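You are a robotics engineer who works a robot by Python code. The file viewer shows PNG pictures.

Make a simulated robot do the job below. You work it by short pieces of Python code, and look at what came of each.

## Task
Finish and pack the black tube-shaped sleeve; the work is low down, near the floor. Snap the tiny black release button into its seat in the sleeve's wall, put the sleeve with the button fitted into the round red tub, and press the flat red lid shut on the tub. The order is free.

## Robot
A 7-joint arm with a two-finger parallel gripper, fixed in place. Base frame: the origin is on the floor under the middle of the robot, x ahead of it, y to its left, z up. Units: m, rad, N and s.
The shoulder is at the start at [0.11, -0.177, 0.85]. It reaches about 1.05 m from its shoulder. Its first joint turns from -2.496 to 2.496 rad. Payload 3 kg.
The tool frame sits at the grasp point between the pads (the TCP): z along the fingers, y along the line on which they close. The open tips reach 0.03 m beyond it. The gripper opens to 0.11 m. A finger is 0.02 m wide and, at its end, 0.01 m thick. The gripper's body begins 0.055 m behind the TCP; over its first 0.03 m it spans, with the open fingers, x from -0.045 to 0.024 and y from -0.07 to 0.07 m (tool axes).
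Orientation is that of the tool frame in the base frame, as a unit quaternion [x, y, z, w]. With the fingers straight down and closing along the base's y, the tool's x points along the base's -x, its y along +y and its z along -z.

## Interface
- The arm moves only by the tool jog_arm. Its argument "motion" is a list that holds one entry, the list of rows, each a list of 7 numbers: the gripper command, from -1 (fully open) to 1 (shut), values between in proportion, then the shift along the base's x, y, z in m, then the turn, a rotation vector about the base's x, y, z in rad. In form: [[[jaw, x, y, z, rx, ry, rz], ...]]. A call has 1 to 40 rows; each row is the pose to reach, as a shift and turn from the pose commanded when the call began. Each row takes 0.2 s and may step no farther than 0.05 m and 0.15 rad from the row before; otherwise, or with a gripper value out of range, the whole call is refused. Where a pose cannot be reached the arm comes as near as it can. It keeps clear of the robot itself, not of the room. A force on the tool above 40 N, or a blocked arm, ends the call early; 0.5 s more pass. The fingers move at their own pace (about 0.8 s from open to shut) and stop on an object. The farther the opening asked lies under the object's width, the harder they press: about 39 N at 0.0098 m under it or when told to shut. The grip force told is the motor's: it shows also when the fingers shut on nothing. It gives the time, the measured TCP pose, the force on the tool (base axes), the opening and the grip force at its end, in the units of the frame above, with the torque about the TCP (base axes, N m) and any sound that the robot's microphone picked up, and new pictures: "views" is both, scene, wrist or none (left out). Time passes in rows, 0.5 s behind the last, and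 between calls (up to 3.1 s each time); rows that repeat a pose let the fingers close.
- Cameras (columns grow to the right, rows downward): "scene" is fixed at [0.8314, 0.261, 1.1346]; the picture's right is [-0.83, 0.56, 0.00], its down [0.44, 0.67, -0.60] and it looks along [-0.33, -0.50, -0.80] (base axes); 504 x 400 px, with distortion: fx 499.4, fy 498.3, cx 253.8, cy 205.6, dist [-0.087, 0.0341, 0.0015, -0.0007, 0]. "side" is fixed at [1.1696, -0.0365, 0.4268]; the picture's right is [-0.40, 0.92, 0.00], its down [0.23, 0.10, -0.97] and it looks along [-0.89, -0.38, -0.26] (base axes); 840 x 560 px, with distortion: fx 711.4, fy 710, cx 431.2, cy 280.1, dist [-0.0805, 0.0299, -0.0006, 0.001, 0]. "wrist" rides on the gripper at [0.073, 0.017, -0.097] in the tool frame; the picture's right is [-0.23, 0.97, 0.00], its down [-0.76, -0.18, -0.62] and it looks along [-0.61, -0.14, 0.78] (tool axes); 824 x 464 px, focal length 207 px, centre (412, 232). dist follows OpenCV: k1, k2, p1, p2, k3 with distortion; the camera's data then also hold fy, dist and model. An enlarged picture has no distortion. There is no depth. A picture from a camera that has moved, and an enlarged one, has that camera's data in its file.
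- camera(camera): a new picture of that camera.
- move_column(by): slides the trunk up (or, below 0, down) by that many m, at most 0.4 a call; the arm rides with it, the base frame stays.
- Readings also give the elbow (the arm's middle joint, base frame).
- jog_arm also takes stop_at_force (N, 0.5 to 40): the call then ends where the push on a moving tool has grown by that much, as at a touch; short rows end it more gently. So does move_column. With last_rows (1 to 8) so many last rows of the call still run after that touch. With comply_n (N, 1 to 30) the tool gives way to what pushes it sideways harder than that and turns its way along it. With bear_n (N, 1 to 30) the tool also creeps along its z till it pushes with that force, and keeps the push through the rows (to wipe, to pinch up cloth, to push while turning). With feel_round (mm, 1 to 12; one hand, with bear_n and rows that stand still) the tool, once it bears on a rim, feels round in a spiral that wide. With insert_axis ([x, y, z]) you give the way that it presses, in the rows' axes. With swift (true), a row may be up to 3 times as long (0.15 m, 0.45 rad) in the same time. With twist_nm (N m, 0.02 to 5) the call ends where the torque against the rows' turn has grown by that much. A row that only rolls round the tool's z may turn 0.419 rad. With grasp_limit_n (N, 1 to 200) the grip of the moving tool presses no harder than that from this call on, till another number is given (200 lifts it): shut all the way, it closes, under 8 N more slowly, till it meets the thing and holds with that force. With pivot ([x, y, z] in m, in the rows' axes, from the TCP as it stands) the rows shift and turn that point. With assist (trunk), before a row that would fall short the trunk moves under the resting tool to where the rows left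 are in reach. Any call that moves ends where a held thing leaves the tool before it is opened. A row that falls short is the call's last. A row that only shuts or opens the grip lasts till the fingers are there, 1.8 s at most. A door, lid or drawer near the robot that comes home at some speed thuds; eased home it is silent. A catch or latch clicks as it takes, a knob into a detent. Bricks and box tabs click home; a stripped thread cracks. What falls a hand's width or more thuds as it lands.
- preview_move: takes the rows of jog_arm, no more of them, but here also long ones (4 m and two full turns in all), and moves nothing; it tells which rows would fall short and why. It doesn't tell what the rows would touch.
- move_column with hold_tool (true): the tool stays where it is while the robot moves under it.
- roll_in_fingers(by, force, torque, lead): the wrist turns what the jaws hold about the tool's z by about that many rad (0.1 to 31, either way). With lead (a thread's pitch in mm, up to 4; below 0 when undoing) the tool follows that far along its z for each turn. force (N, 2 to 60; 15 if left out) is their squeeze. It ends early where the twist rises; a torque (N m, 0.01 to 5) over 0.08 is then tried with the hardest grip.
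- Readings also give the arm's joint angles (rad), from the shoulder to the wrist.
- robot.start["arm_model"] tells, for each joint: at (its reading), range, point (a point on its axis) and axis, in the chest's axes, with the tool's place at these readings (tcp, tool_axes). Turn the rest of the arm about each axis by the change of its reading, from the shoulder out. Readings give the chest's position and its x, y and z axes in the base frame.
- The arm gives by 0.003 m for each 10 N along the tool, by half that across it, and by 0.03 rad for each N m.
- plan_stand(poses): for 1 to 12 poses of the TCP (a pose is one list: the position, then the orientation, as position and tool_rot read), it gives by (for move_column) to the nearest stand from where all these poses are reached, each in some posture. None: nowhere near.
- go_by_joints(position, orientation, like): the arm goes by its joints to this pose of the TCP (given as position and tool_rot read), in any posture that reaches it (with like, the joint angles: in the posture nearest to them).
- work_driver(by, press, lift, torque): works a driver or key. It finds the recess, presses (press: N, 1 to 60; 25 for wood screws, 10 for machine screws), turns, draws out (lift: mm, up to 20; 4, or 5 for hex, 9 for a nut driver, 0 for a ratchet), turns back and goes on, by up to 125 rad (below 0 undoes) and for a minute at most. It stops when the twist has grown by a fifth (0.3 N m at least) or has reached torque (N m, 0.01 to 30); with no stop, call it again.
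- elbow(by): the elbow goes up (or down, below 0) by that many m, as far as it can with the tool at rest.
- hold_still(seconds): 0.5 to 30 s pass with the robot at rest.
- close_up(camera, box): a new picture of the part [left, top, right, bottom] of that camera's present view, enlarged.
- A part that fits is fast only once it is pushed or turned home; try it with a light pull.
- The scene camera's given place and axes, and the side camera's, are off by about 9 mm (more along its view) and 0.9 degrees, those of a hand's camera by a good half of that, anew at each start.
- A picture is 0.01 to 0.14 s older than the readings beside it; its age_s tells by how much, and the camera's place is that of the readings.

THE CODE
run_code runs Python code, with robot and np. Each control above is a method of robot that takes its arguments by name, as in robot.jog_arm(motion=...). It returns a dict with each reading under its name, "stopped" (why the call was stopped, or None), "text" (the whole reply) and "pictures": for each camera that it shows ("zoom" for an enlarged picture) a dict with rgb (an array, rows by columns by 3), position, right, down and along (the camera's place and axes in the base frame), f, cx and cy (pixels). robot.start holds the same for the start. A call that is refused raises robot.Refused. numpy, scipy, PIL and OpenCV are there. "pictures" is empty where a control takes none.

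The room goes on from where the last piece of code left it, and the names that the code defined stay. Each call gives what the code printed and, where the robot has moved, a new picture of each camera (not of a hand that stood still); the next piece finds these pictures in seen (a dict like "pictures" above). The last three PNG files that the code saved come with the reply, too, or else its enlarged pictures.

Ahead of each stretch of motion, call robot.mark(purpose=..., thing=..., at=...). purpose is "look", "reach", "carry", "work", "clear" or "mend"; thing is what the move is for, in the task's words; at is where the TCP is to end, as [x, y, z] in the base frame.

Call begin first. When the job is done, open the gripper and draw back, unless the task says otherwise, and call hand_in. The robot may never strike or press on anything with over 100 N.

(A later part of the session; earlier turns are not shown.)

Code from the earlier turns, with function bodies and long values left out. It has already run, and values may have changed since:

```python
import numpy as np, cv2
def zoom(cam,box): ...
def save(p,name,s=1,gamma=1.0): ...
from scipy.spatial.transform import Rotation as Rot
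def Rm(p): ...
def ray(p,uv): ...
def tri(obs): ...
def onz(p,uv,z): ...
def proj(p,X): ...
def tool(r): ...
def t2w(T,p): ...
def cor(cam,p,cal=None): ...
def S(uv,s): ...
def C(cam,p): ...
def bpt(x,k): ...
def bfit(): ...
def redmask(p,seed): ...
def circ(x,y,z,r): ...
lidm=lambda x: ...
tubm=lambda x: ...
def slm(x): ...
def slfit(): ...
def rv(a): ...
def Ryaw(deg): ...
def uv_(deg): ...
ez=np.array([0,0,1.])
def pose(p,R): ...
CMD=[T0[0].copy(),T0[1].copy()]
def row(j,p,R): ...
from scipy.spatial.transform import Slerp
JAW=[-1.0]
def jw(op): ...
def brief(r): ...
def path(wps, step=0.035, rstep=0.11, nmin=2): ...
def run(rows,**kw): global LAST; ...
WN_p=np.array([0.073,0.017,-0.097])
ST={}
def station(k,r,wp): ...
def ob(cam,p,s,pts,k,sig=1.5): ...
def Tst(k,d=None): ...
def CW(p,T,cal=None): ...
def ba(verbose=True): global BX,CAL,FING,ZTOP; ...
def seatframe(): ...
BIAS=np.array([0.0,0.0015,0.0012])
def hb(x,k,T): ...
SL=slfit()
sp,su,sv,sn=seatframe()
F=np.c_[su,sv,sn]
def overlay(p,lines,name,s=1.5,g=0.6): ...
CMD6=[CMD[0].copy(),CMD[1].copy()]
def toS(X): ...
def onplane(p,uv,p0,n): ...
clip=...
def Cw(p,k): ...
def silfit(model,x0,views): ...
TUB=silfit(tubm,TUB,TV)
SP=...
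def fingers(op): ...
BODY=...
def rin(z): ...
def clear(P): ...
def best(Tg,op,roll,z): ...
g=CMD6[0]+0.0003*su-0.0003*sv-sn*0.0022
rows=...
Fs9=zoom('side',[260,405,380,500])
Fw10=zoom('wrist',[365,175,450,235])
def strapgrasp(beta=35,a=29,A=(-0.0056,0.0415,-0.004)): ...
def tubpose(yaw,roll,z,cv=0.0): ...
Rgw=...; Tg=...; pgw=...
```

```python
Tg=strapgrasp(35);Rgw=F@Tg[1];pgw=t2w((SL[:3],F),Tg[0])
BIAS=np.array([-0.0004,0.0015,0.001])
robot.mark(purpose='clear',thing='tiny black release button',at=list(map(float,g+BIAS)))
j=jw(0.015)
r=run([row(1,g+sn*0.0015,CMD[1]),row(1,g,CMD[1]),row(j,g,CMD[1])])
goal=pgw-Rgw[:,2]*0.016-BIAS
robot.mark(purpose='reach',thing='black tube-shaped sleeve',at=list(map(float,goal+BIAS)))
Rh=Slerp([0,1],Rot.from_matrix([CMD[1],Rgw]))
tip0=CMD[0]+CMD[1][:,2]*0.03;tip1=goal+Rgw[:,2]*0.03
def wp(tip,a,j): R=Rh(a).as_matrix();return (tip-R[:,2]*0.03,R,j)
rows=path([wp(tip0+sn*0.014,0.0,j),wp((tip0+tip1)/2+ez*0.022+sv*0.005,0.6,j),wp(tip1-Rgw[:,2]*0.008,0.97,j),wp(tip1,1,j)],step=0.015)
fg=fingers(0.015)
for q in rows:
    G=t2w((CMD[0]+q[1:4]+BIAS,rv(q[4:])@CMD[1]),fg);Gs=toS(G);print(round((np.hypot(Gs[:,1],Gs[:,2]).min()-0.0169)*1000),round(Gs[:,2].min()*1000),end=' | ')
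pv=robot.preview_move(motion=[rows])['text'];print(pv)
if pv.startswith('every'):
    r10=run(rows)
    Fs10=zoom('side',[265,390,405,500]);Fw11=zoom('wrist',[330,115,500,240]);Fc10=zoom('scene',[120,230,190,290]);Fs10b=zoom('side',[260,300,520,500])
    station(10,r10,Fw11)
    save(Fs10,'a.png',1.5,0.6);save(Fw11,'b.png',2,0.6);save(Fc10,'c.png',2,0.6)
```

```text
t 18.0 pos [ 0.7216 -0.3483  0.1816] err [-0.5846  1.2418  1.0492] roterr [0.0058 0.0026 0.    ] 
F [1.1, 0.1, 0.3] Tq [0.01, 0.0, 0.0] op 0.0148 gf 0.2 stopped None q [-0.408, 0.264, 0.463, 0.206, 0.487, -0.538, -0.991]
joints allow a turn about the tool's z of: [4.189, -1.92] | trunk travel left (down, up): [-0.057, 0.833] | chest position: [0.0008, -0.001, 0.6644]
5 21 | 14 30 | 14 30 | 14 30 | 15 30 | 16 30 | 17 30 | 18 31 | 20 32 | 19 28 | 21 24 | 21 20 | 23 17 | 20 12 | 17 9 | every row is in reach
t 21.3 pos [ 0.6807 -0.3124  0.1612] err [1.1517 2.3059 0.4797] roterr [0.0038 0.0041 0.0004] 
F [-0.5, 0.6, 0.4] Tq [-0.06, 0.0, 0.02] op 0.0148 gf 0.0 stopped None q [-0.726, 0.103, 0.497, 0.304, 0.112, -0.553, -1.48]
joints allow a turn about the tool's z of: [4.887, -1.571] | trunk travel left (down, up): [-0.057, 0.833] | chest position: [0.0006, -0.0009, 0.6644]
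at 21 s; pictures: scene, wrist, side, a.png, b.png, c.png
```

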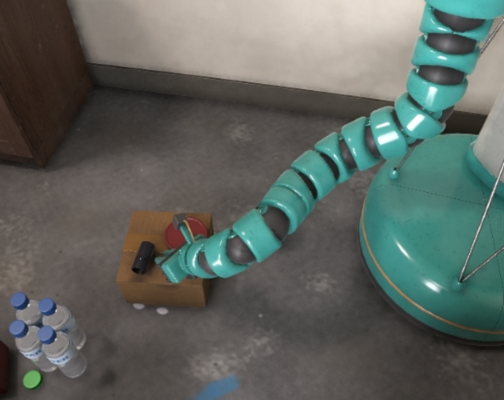

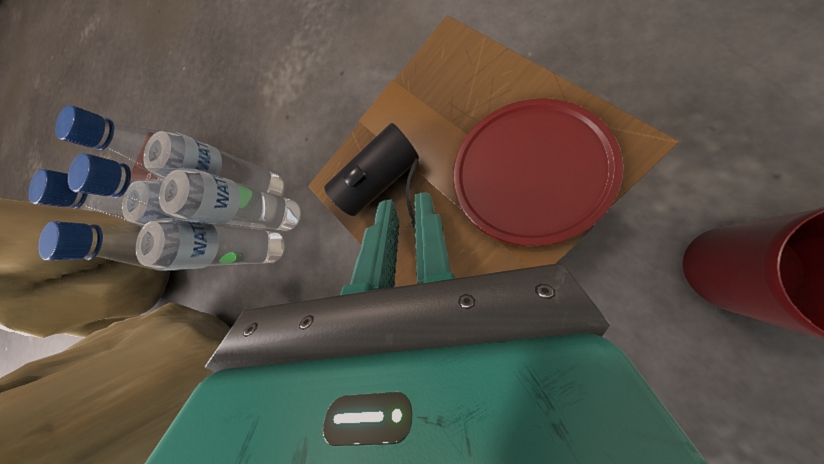

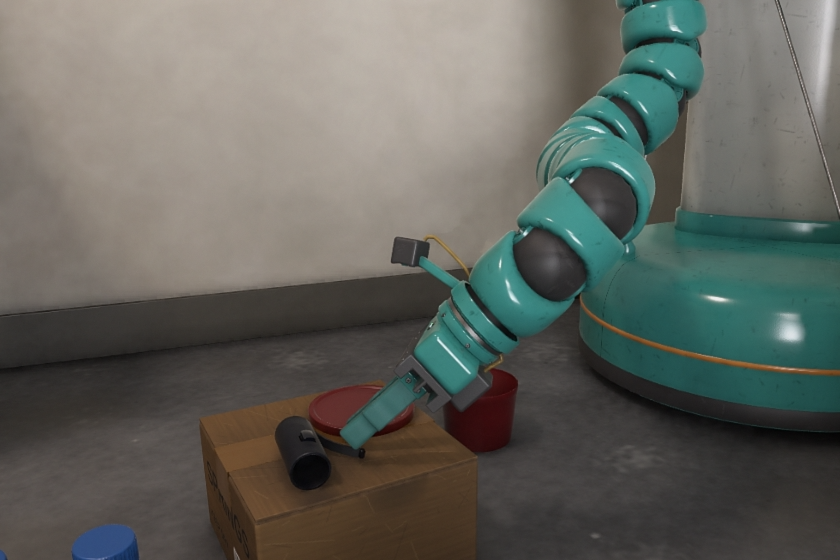

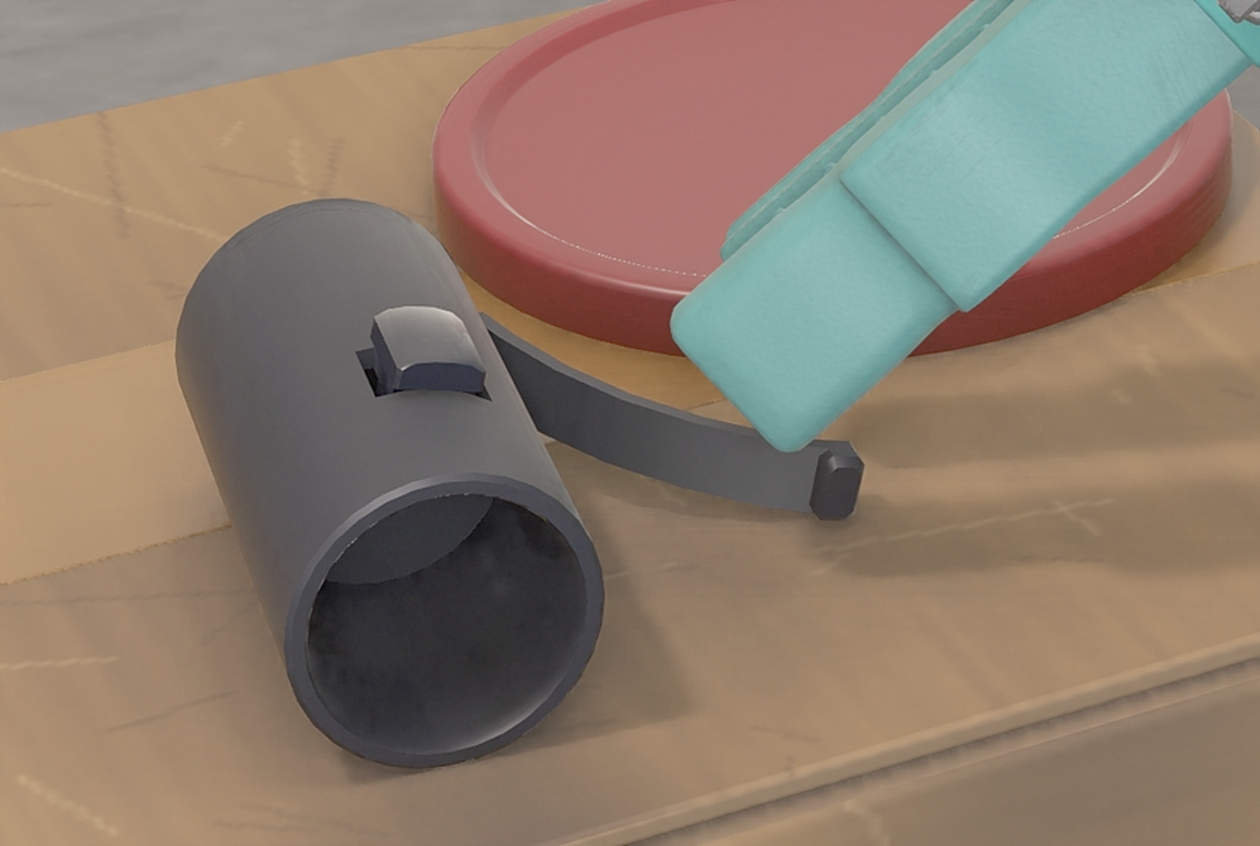

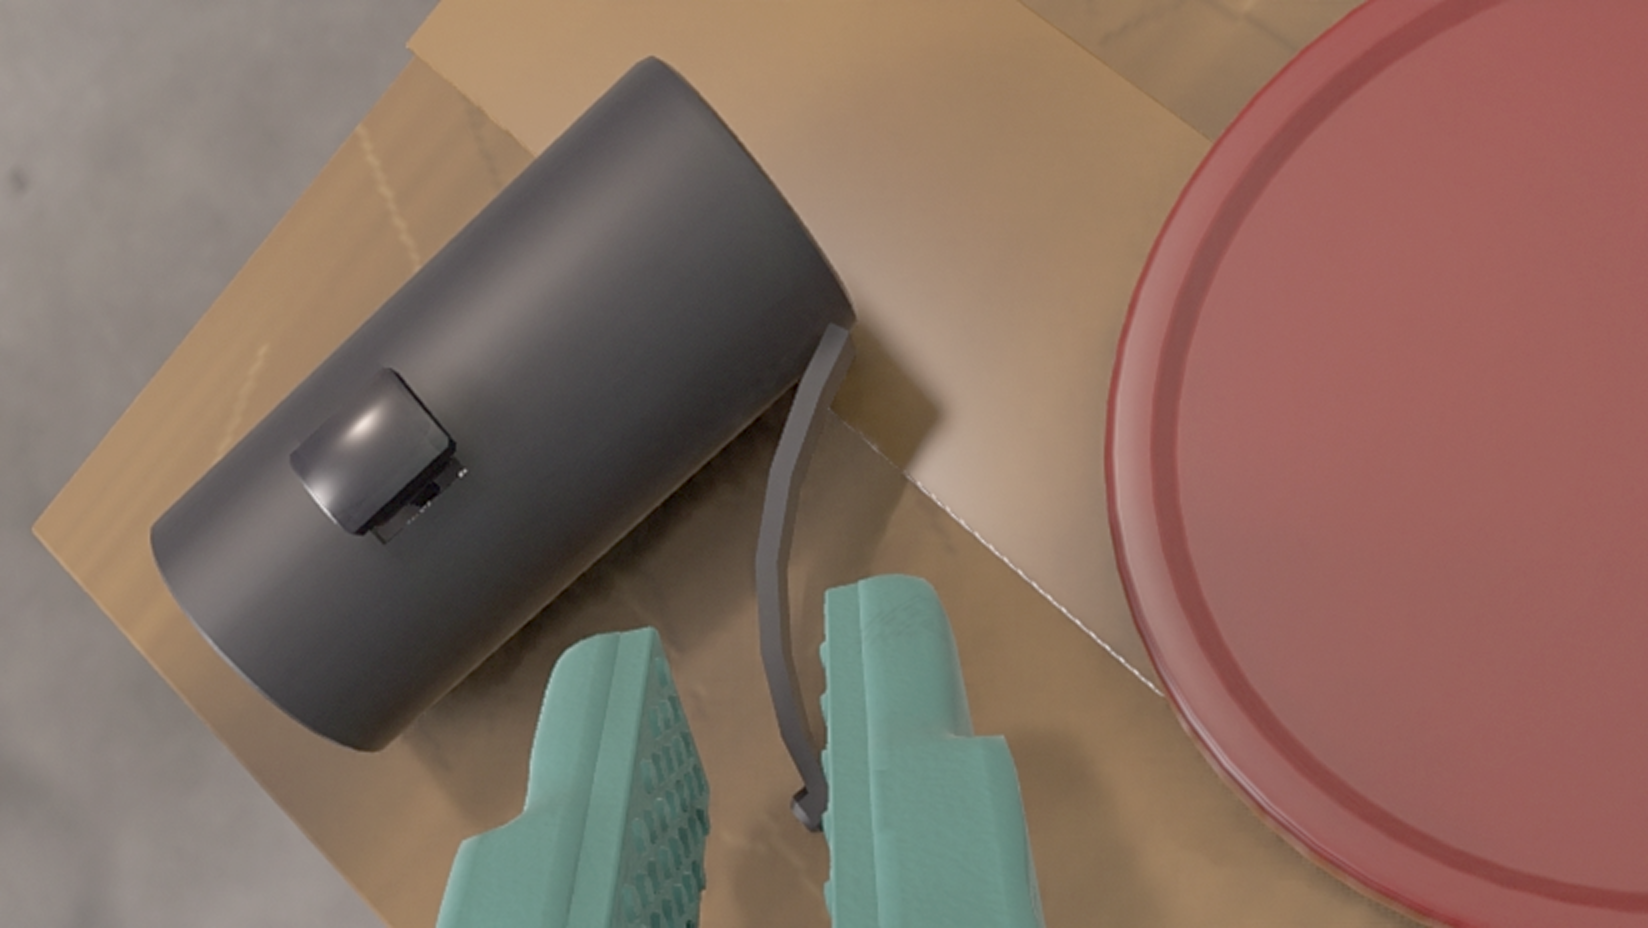

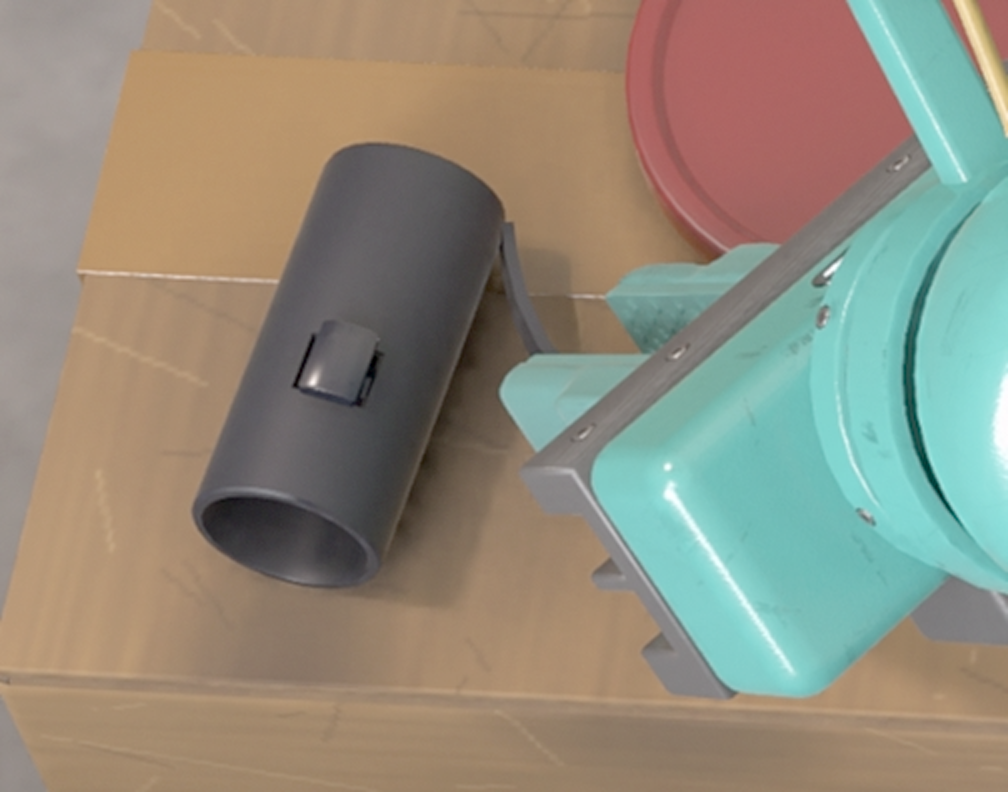

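```python
Wf=zoom('wrist',[300,5,690,260]);Lw10=zoom('wrist',[440,88,640,255])
ob('wrist',Fw11,2,{'tNL':(406,45),'bNL':(31,529),'tip+-':(653,626),'tip++':(825,590),'tip--':(710,797)},10,1)
ob('scene',Fc10,2,{'tip++':(605,296)},10,1)
save(Wf,'a.png',2,0.7)
ba(False);T=Tst(10);print(ST[10]['d'],T[0]-CMD[0])
cl=np.r_[clip,clip[:1]];TS=(SL[:3].copy(),F.copy())
def slines(TS): return [(t2w(TS,cl),(255,255,0)),(t2w(TS,SP[:48]),(0,255,0)),(t2w(TS,SP[48:96]),(0,255,0))]
overlay(Cw(Fw11,10),slines(TS),'b.png',2);overlay(C('side',Fs10),slines(TS),'c.png')
```

```text
[-0.001  -0.0002  0.0005  0.0003  0.0005  0.0019] [0.0001 0.0021 0.001 ]
at 21 s; pictures: a.png, b.png, c.png
```

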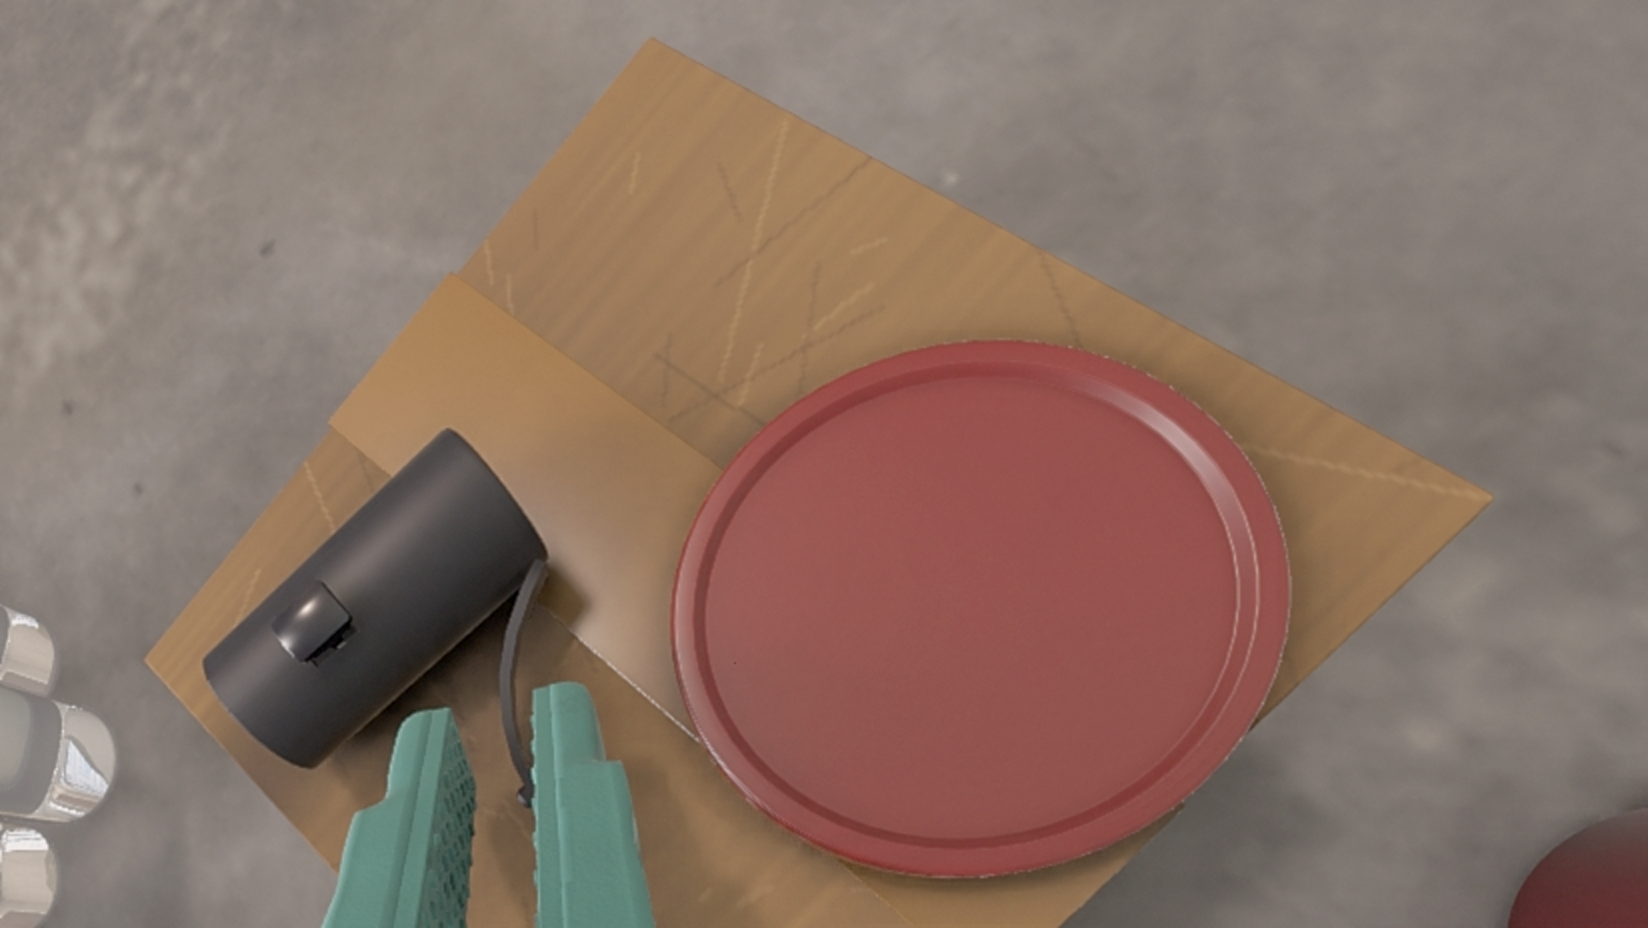

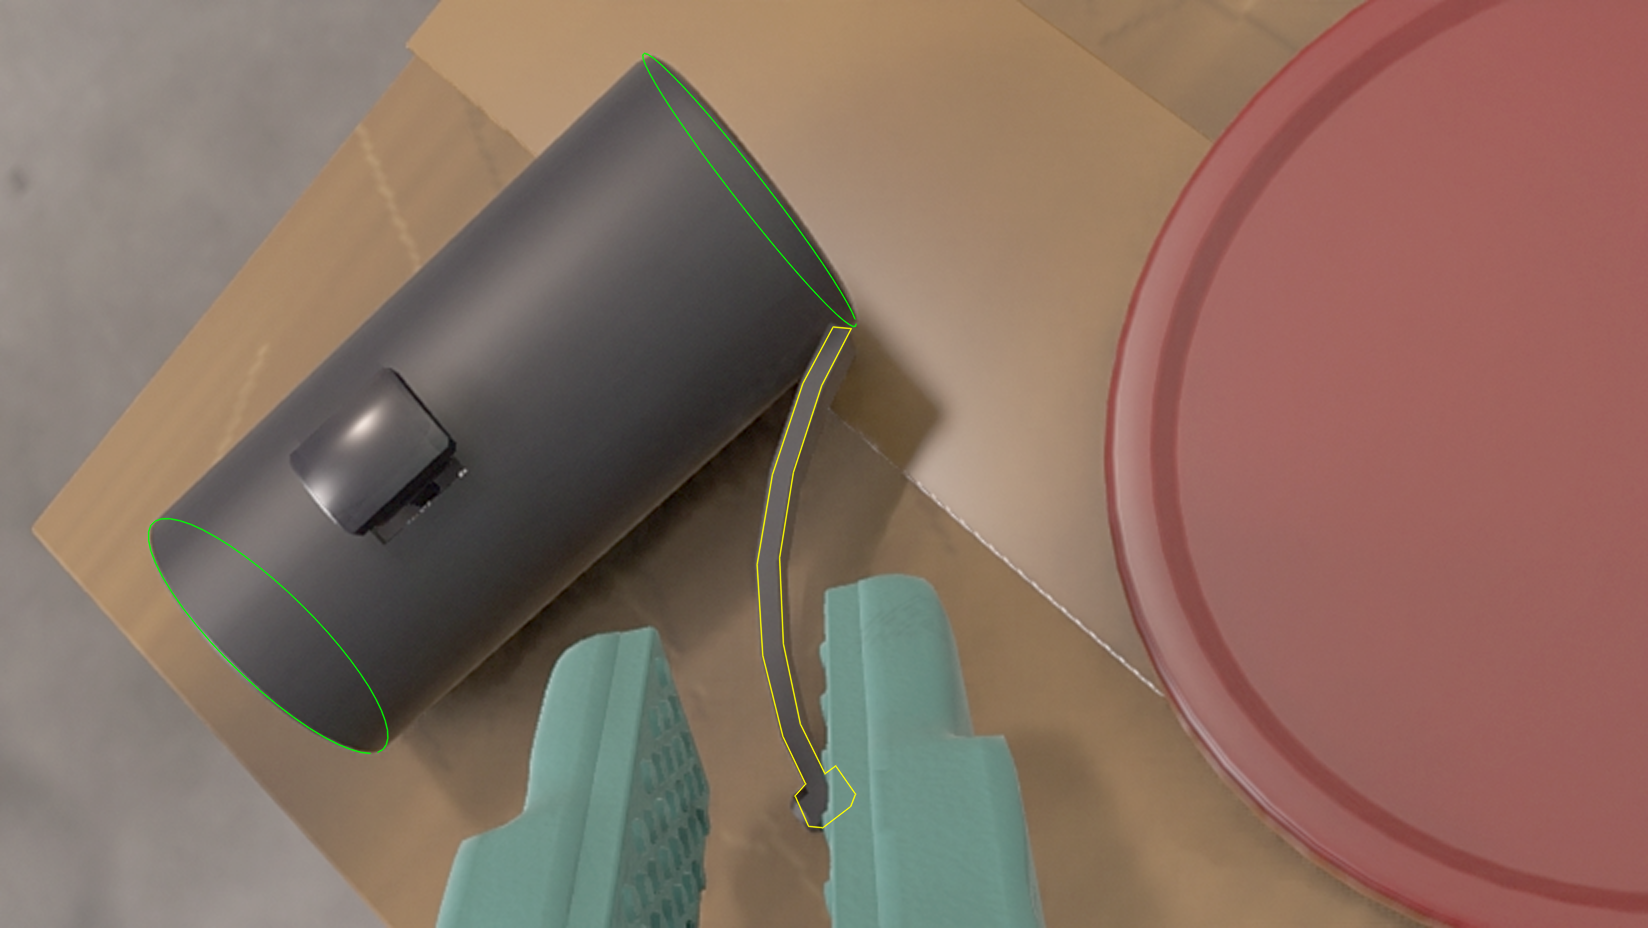

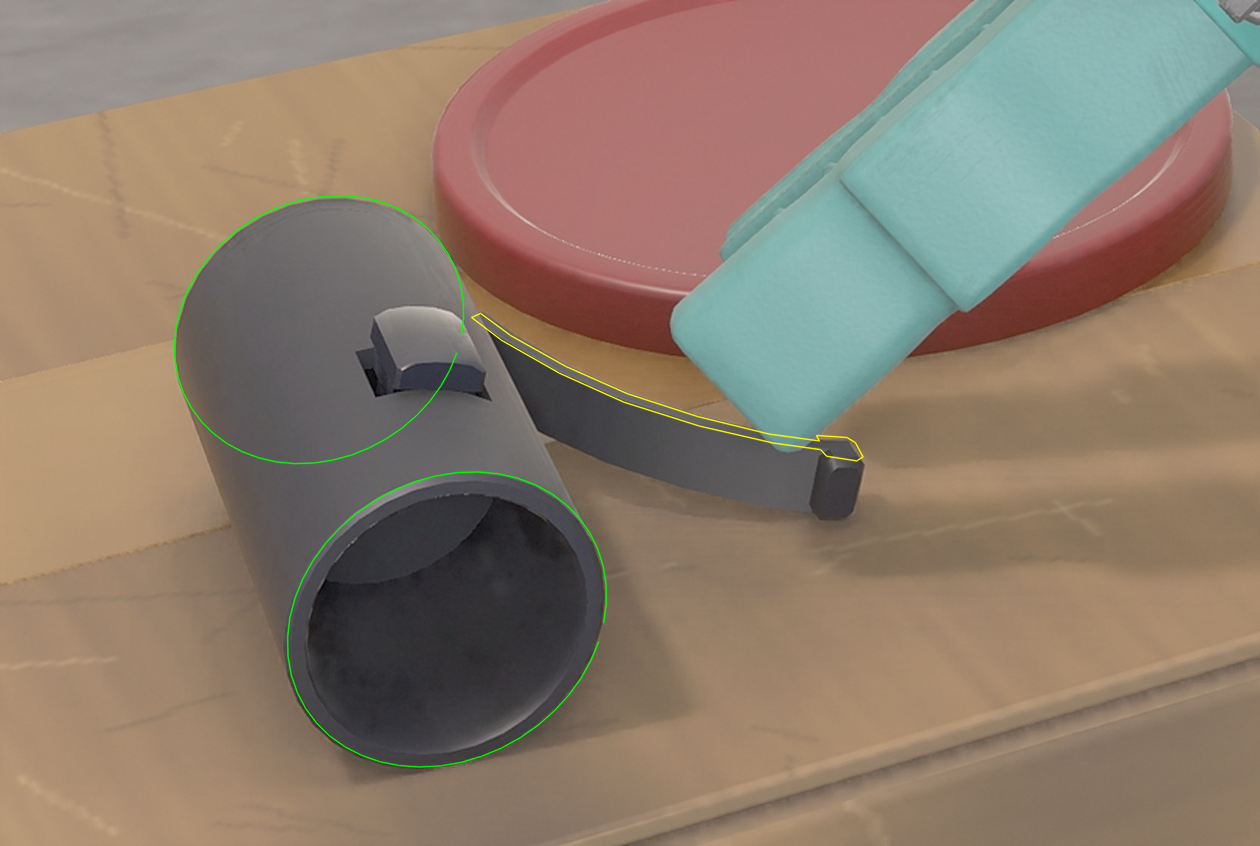

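```python
ob('wrist',Wf,2,dict(bFL=(653,37),bFR=(1495,496),tFL=(451,270),x1=(754,253)),10,1);ba(False);T=Tst(10);BIAS=T[0]-CMD[0];print(BIAS)
print((((clip-Tg[0])@Tg[1])[[3,4,5,6,7,12,13,14,15,16]]*1000).round(1))
goal=pgw-BIAS
robot.mark(purpose='reach',thing='black tube-shaped sleeve',at=list(map(float,pgw)))
rows=path([(goal,CMD[1],JAW[0])],step=0.012)
rows.append([1.0]+rows[-1][1:])
r11=run(rows,grasp_limit_n=25)
Fs11=zoom('side',[265,390,405,500]);Fw12=zoom('wrist',[310,90,480,240])
station(11,r11,Fw12)
overlay(C('side',Fs11),slines(TS),'a.png');overlay(CW(Fw12,(CMD[0]+BIAS,T[1])),slines(TS),'b.png',2)
```

```text
[0.0002 0.0022 0.001 ]
[[  4.8   1.9  31.2]
 [ -2.4   0.6  26.2]
 [ -9.3   0.8  21.3]
 [-13.9   2.3  18.1]
 [-13.4   3.6  18.4]
 [-15.3  -1.2  17.1]
 [-14.5   0.1  17.7]
 [-10.1  -1.3  20.8]
 [ -3.   -1.8  25.8]
 [  4.7  -0.5  31.1]]
t 24.1 pos [ 0.6825 -0.3228  0.1513] err [-0.9698  3.3868  1.5269] roterr [ 0.0006 -0.0046 -0.001 ] 
F [-0.4, 0.5, 1.8] Tq [-0.05, -0.12, -0.04] op 0.0027 gf 23.9 stopped None q [-0.737, 0.106, 0.494, 0.281, 0.094, -0.529, -1.478]
joints allow a turn about the tool's z of: [4.887, -1.571] | trunk travel left (down, up): [-0.057, 0.833] | chest position: [0.0005, -0.0008, 0.6644]
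at 24 s; pictures: scene, wrist, side, a.png, b.png
```

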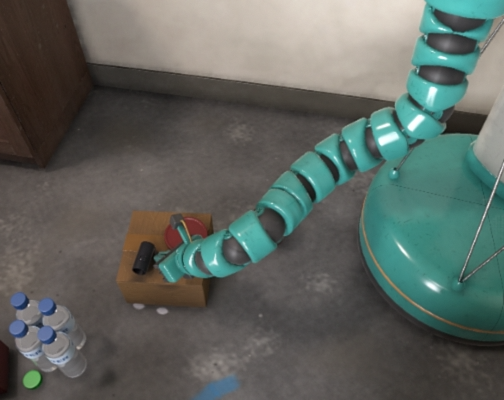

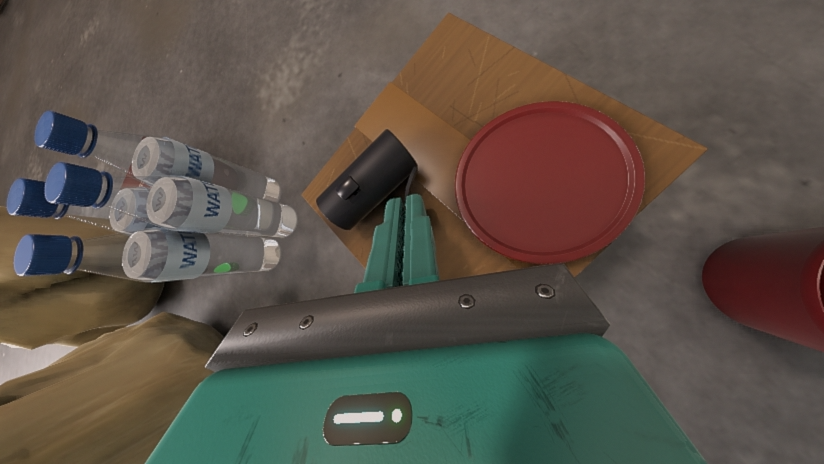

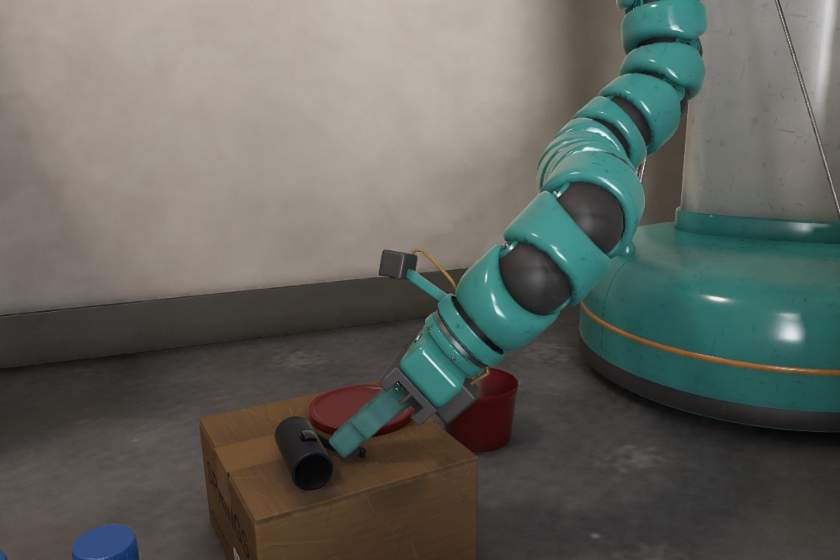

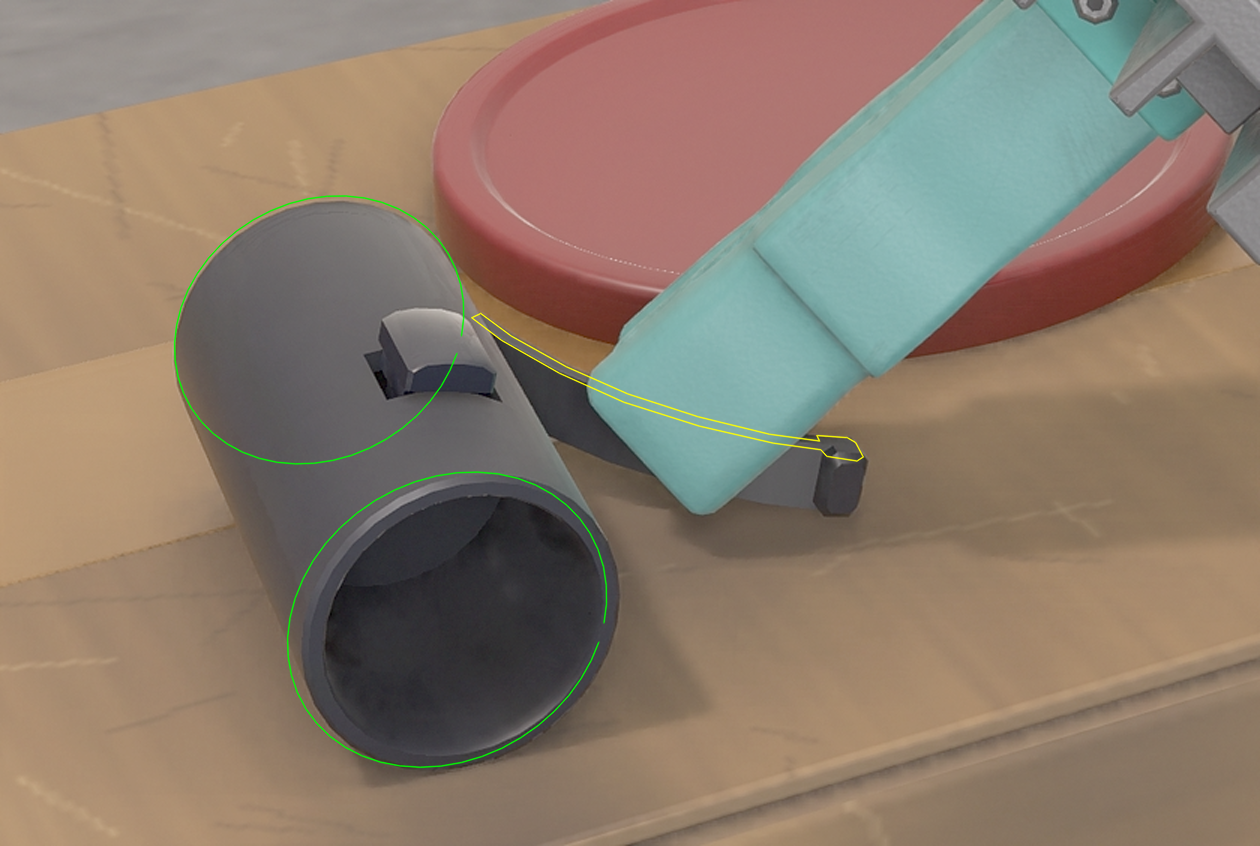

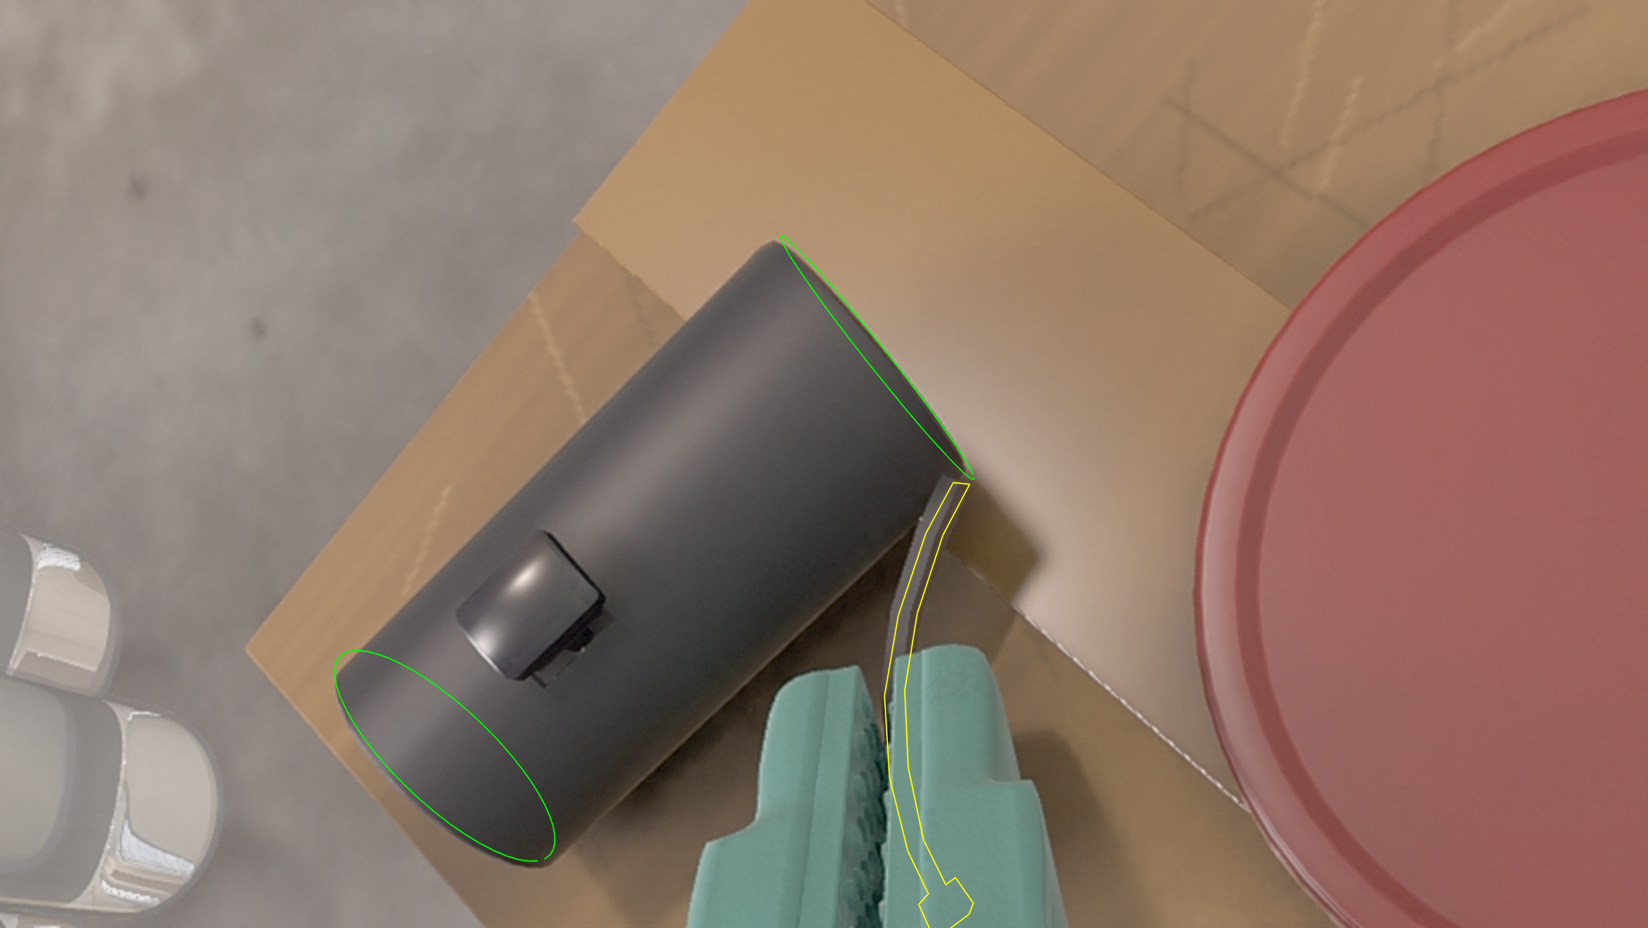

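```python
def held(o,Rt): # tool pose for sleeve centre o and tool rotation Rt
    return np.array(o)+Rt@Tg[1].T@Tg[0]
def carry(yaw):
    p,R=tubpose(yaw,47,0.112);Rh=Slerp([0,1],Rot.from_matrix([CMD[1],R]))
    w=[]
    for o,a in(([0.720,-0.360,0.165],0.02),([0.68,-0.352,0.18],0.2),([0.52,-0.33,0.175],0.7),([0.42,-0.325,0.145],0.93),([TUB[0]+.003,TUB[1],0.125],1)):
        Ra=Rh(a).as_matrix();w.append((held(o,Ra)-BIAS,Ra,1))
    return path(w+[(p-BIAS,R,1)],step=0.03,rstep=0.125)
for yaw in(-60,-75,-90):
    rows=carry(yaw);print(yaw,len(rows),robot.preview_move(motion=[rows+[row(1,*tubpose(yaw,47,0.02))]])['text'])
rows=carry(-75)
SPt=(SP-Tg[0])@Tg[1]
for q in rows:
    Tq=(CMD[0]+q[1:4]+BIAS,rv(q[4:])@CMD[1]);G=t2w(Tq,SPt);print(G[:,0].max().round(3),G[:,2].min().round(3),t2w(Tq,WN_p),-Tq[1][:,2])
```

```text
-60 20 would fall short: row 14, 15, 16, 17, 18, 19, 20, 21 (row 14: joint 3, 6 at its end (1 is at the shoulder); short by 0.01 m and 0.07 rad; another posture of the arm reaches the last pose; with assist the robot looks for a place from which the rows are in reach)
-75 22 would fall short: row 16, 17, 18, 19, 20, 21, 22, 23 (row 16: joint 3, 6 at its end (1 is at the shoulder); short by 0.011 m and 0.07 rad; another posture of the arm reaches the last pose; with assist the robot looks for a place from which the rows are in reach)
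-90 23 would fall short: row 18, 19, 20, 21, 22, 23, 24 (row 18: joint 3, 6 at its end (1 is at the shoulder); short by 0.01 m and 0.052 rad; another posture of the arm reaches the last pose; with assist the robot looks for a place from which the rows are in reach)
0.759 0.129 [ 0.6483 -0.3131  0.2778] [-0.2767  0.6709  0.688 ]
0.757 0.148 [ 0.6463 -0.3126  0.2976] [-0.2593  0.6651  0.7002]
0.746 0.15 [ 0.6371 -0.3122  0.304 ] [-0.2069  0.6422  0.7381]
0.735 0.153 [ 0.6275 -0.3117  0.3101] [-0.1577  0.6119  0.775 ]
0.723 0.156 [ 0.6176 -0.3109  0.3159] [-0.1124  0.5746  0.8107]
0.707 0.156 [ 0.6037 -0.3123  0.3185] [-0.0718  0.5308  0.8444]
0.69 0.154 [ 0.5877 -0.3144  0.3193] [-0.0363  0.4812  0.8759]
0.672 0.153 [ 0.5714 -0.3163  0.3199] [-0.0065  0.4264  0.9045]
0.655 0.151 [ 0.5549 -0.3177  0.3202] [0.0172 0.3673 0.93  ]
0.638 0.15 [ 0.5382 -0.3187  0.3204] [0.0344 0.3046 0.9519]
0.621 0.15 [ 0.5214 -0.3192  0.3205] [0.045  0.2392 0.9699]
0.604 0.149 [ 0.5045 -0.3193  0.3204] [0.0488 0.1722 0.9839]
0.588 0.149 [ 0.4877 -0.3189  0.3202] [0.0457 0.1043 0.9935]
0.571 0.149 [ 0.4708 -0.318   0.3199] [0.0357 0.0366 0.9987]
0.552 0.149 [ 0.4524 -0.3174  0.3182] [ 0.0191 -0.0299  0.9994]
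0.527 0.142 [ 0.4273 -0.3196  0.3106] [-0.004  -0.0944  0.9955]
0.503 0.136 [ 0.4025 -0.3212  0.3029] [-0.0332 -0.156   0.9872]
0.483 0.131 [ 0.3779 -0.3225  0.2954] [-0.0681 -0.2136  0.9745]
0.462 0.126 [ 0.3535 -0.3233  0.2879] [-0.1083 -0.2667  0.9577]
0.443 0.114 [ 0.3313 -0.3244  0.273 ] [-0.1531 -0.3143  0.9369]
0.433 0.103 [ 0.3197 -0.3249  0.2605] [-0.1762 -0.3351  0.9256]
0.431 0.095 [ 0.3178 -0.3249  0.2522] [-0.1762 -0.3351  0.9256]
at 24 s; pictures: scene, wrist, side
```

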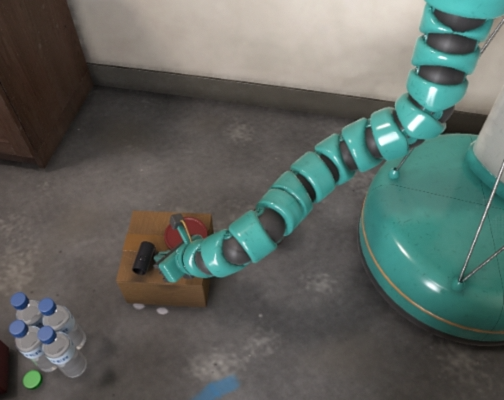

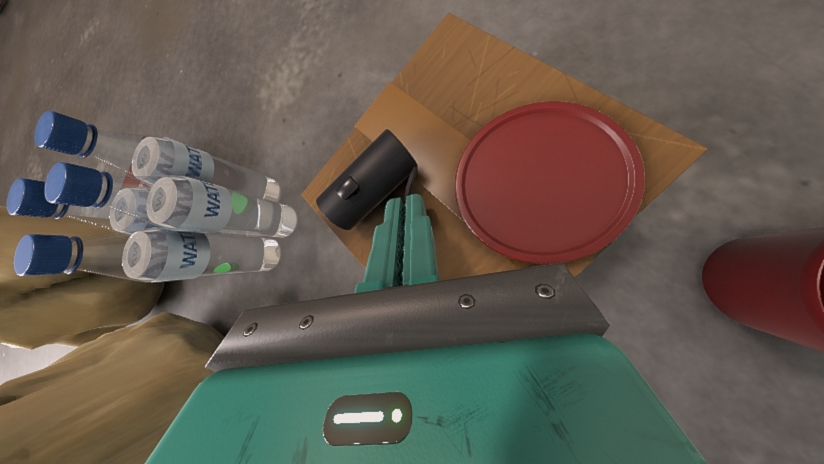

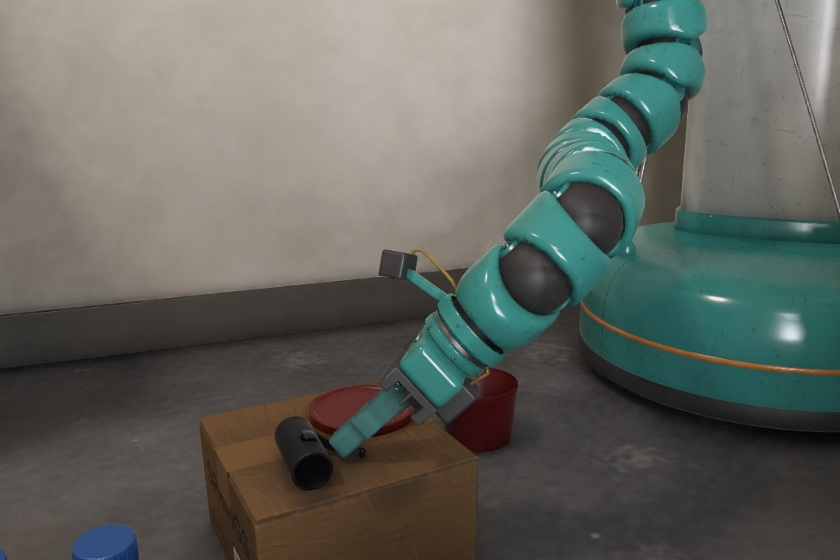

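```python
def carry(yaw,aa=(0.2,0.7,0.93),dy=0.0,roll=47):
    p,R=tubpose(yaw,roll,0.112);Rh=Slerp([0,1],Rot.from_matrix([CMD[1],R]))
    w=[]
    for o,a in(([0.720,-0.360,0.165],0.02),([0.67,-0.352+dy,0.178],aa[0]),([0.52,-0.33+dy,0.17],aa[1]),([0.42,-0.325+dy/3,0.14],aa[2]),([TUB[0]+.003,TUB[1],0.123],1)):
        Ra=Rh(a).as_matrix();w.append((held(o,Ra)-BIAS,Ra,1))
    return path(w+[(p-BIAS,R,1)],step=0.03,rstep=0.125)
for aa,dy in(((0.5,0.95,1),0),((0.75,1,1),0),((0.4,0.85,1),-0.05)):
  for yaw in(-45,-60,-75,-100):
    rows=carry(yaw,aa,dy);print(aa,dy,yaw,len(rows),robot.preview_move(motion=[rows+[row(1,*tubpose(yaw,47,0.02))]])['text'][:150])
for yaw in(-120,-135):
    rows=carry(yaw);print(yaw,len(rows),robot.preview_move(motion=[rows+[row(1,*tubpose(yaw,47,0.02))]])['text'][:150])
```

```text
(0.5, 0.95, 1) 0 -45 22 would fall short: row 12, 13, 14 (row 12: joint 3, 6 at its end (1 is at the shoulder); short by 0.011 m and 0.052 rad; another posture of the arm rea
(0.5, 0.95, 1) 0 -60 23 every row is in reach
(0.5, 0.95, 1) 0 -75 25 every row is in reach
(0.5, 0.95, 1) 0 -100 28 would fall short: row 29 (row 29: the arm would meet the robot's body; short by 0.088 m and 0.0 rad; another posture of the arm reaches the last pose;
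(0.75, 1, 1) 0 -45 24 every row is in reach
(0.75, 1, 1) 0 -60 25 every row is in reach
(0.75, 1, 1) 0 -75 26 every row is in reach
(0.75, 1, 1) 0 -100 29 would fall short: row 30 (row 30: the arm would meet the robot's body; short by 0.087 m and 0.0 rad; another posture of the arm reaches the last pose;
(0.4, 0.85, 1) -0.05 -45 21 would fall short: row 13, 14, 15, 16, 17, 18, 19, 20, 21, 22 (row 13: joint 3, 6 at its end (1 is at the shoulder); short by 0.013 m and 0.087 rad; an
(0.4, 0.85, 1) -0.05 -60 22 every row is in reach
(0.4, 0.85, 1) -0.05 -75 24 every row is in reach
(0.4, 0.85, 1) -0.05 -100 26 would fall short: row 27 (row 27: the arm would meet the robot's body; short by 0.087 m and 0.0 rad; another posture of the arm reaches the last pose;
-120 27 would fall short: row 20, 21, 22, 23, 24, 25, 26, 27, 28 (row 20: the arm would meet the robot's body; short by 0.006 m and 0.035 rad; the last pose i
-135 28 would fall short: row 15, 16, 17, 18, 19, 20, 21, 22, 23, 24, 25, 26, 27, 28, 29 (row 15: joint 3, 4, 7 at its end (1 is at the shoulder); short by 0.
at 24 s; pictures: scene, wrist, side
```

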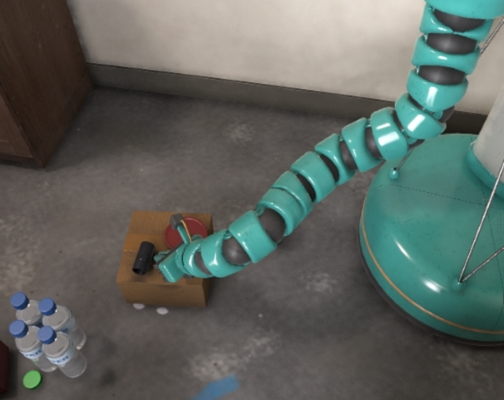

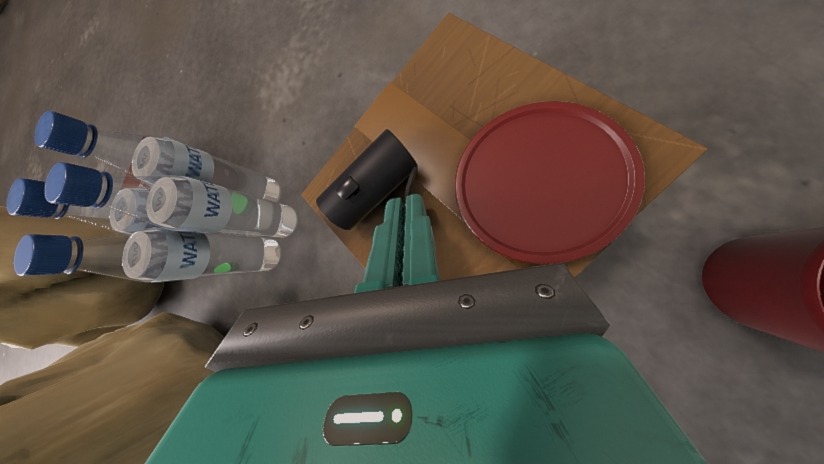

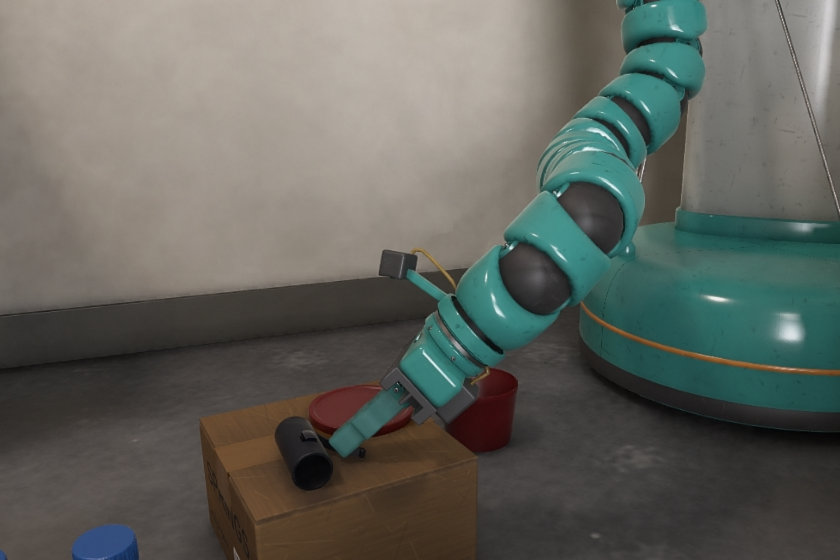

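```python
YAW=-62
rows=carry(YAW,(0.65,1,1),-0.01)
print(min(t2w((CMD[0]+q[1:4]+BIAS,rv(q[4:])@CMD[1]),SPt)[:,2].min() for q in rows[2:-7]))
pv=robot.preview_move(motion=[rows+[row(1,*tubpose(YAW,47,0.016))]])['text'];print(pv)
if pv.startswith('every'):
    robot.mark(purpose='carry',thing='black tube-shaped sleeve',at=list(map(float,tubpose(YAW,47,0.112)[0])))
    r12=run(rows)
    Fs12=zoom('side',[410,310,550,460]);Fw13=zoom('wrist',[310,70,500,240]);Fc12=zoom('scene',[232,165,312,250]);Fs12b=zoom('side',[380,220,580,400])
    station(12,r12,Fw13);T=Tst(12)
    TS=(T[0]-T[1]@Tg[1].T@Tg[0],T[1]@Tg[1].T)
    tl=[(circ(TUB[0],TUB[1],TUB[3],TUB[5]),(0,255,255)),(circ(TUB[0],TUB[1],0.003,0.0405),(0,255,255))]
    overlay(C('side',Fs12),slines(TS)+tl,'a.png');overlay(CW(Fw13,T),slines(TS)+tl,'b.png',2);overlay(C('scene',Fc12),slines(TS)+tl,'c.png',2)
```

```text
0.1467223050480403
every row is in reach
t 26.5 pos [ 0.6764 -0.3258  0.2009] err [0. 0. 0.] roterr [0. 0. 0.] 
F [-0.9, -0.1, 0.5] Tq [-0.02, -0.01, -0.06] op 0.0 gf 30.2 stopped stopped in row 8: the held thing left the tool; the commanded pose is now the measured one q [-0.565, 0.216, 0.496, 0.265, 0.307, -0.634, -1.241]
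joints allow a turn about the tool's z of: [4.363, -1.745] | trunk travel left (down, up): [-0.057, 0.833] | chest position: [0.0007, -0.0009, 0.6644] | stopped in row 8: the held thing left the tool; the commanded pose is now the measured one
at 26 s; pictures: scene, wrist, side, a.png, b.png, c.png
```

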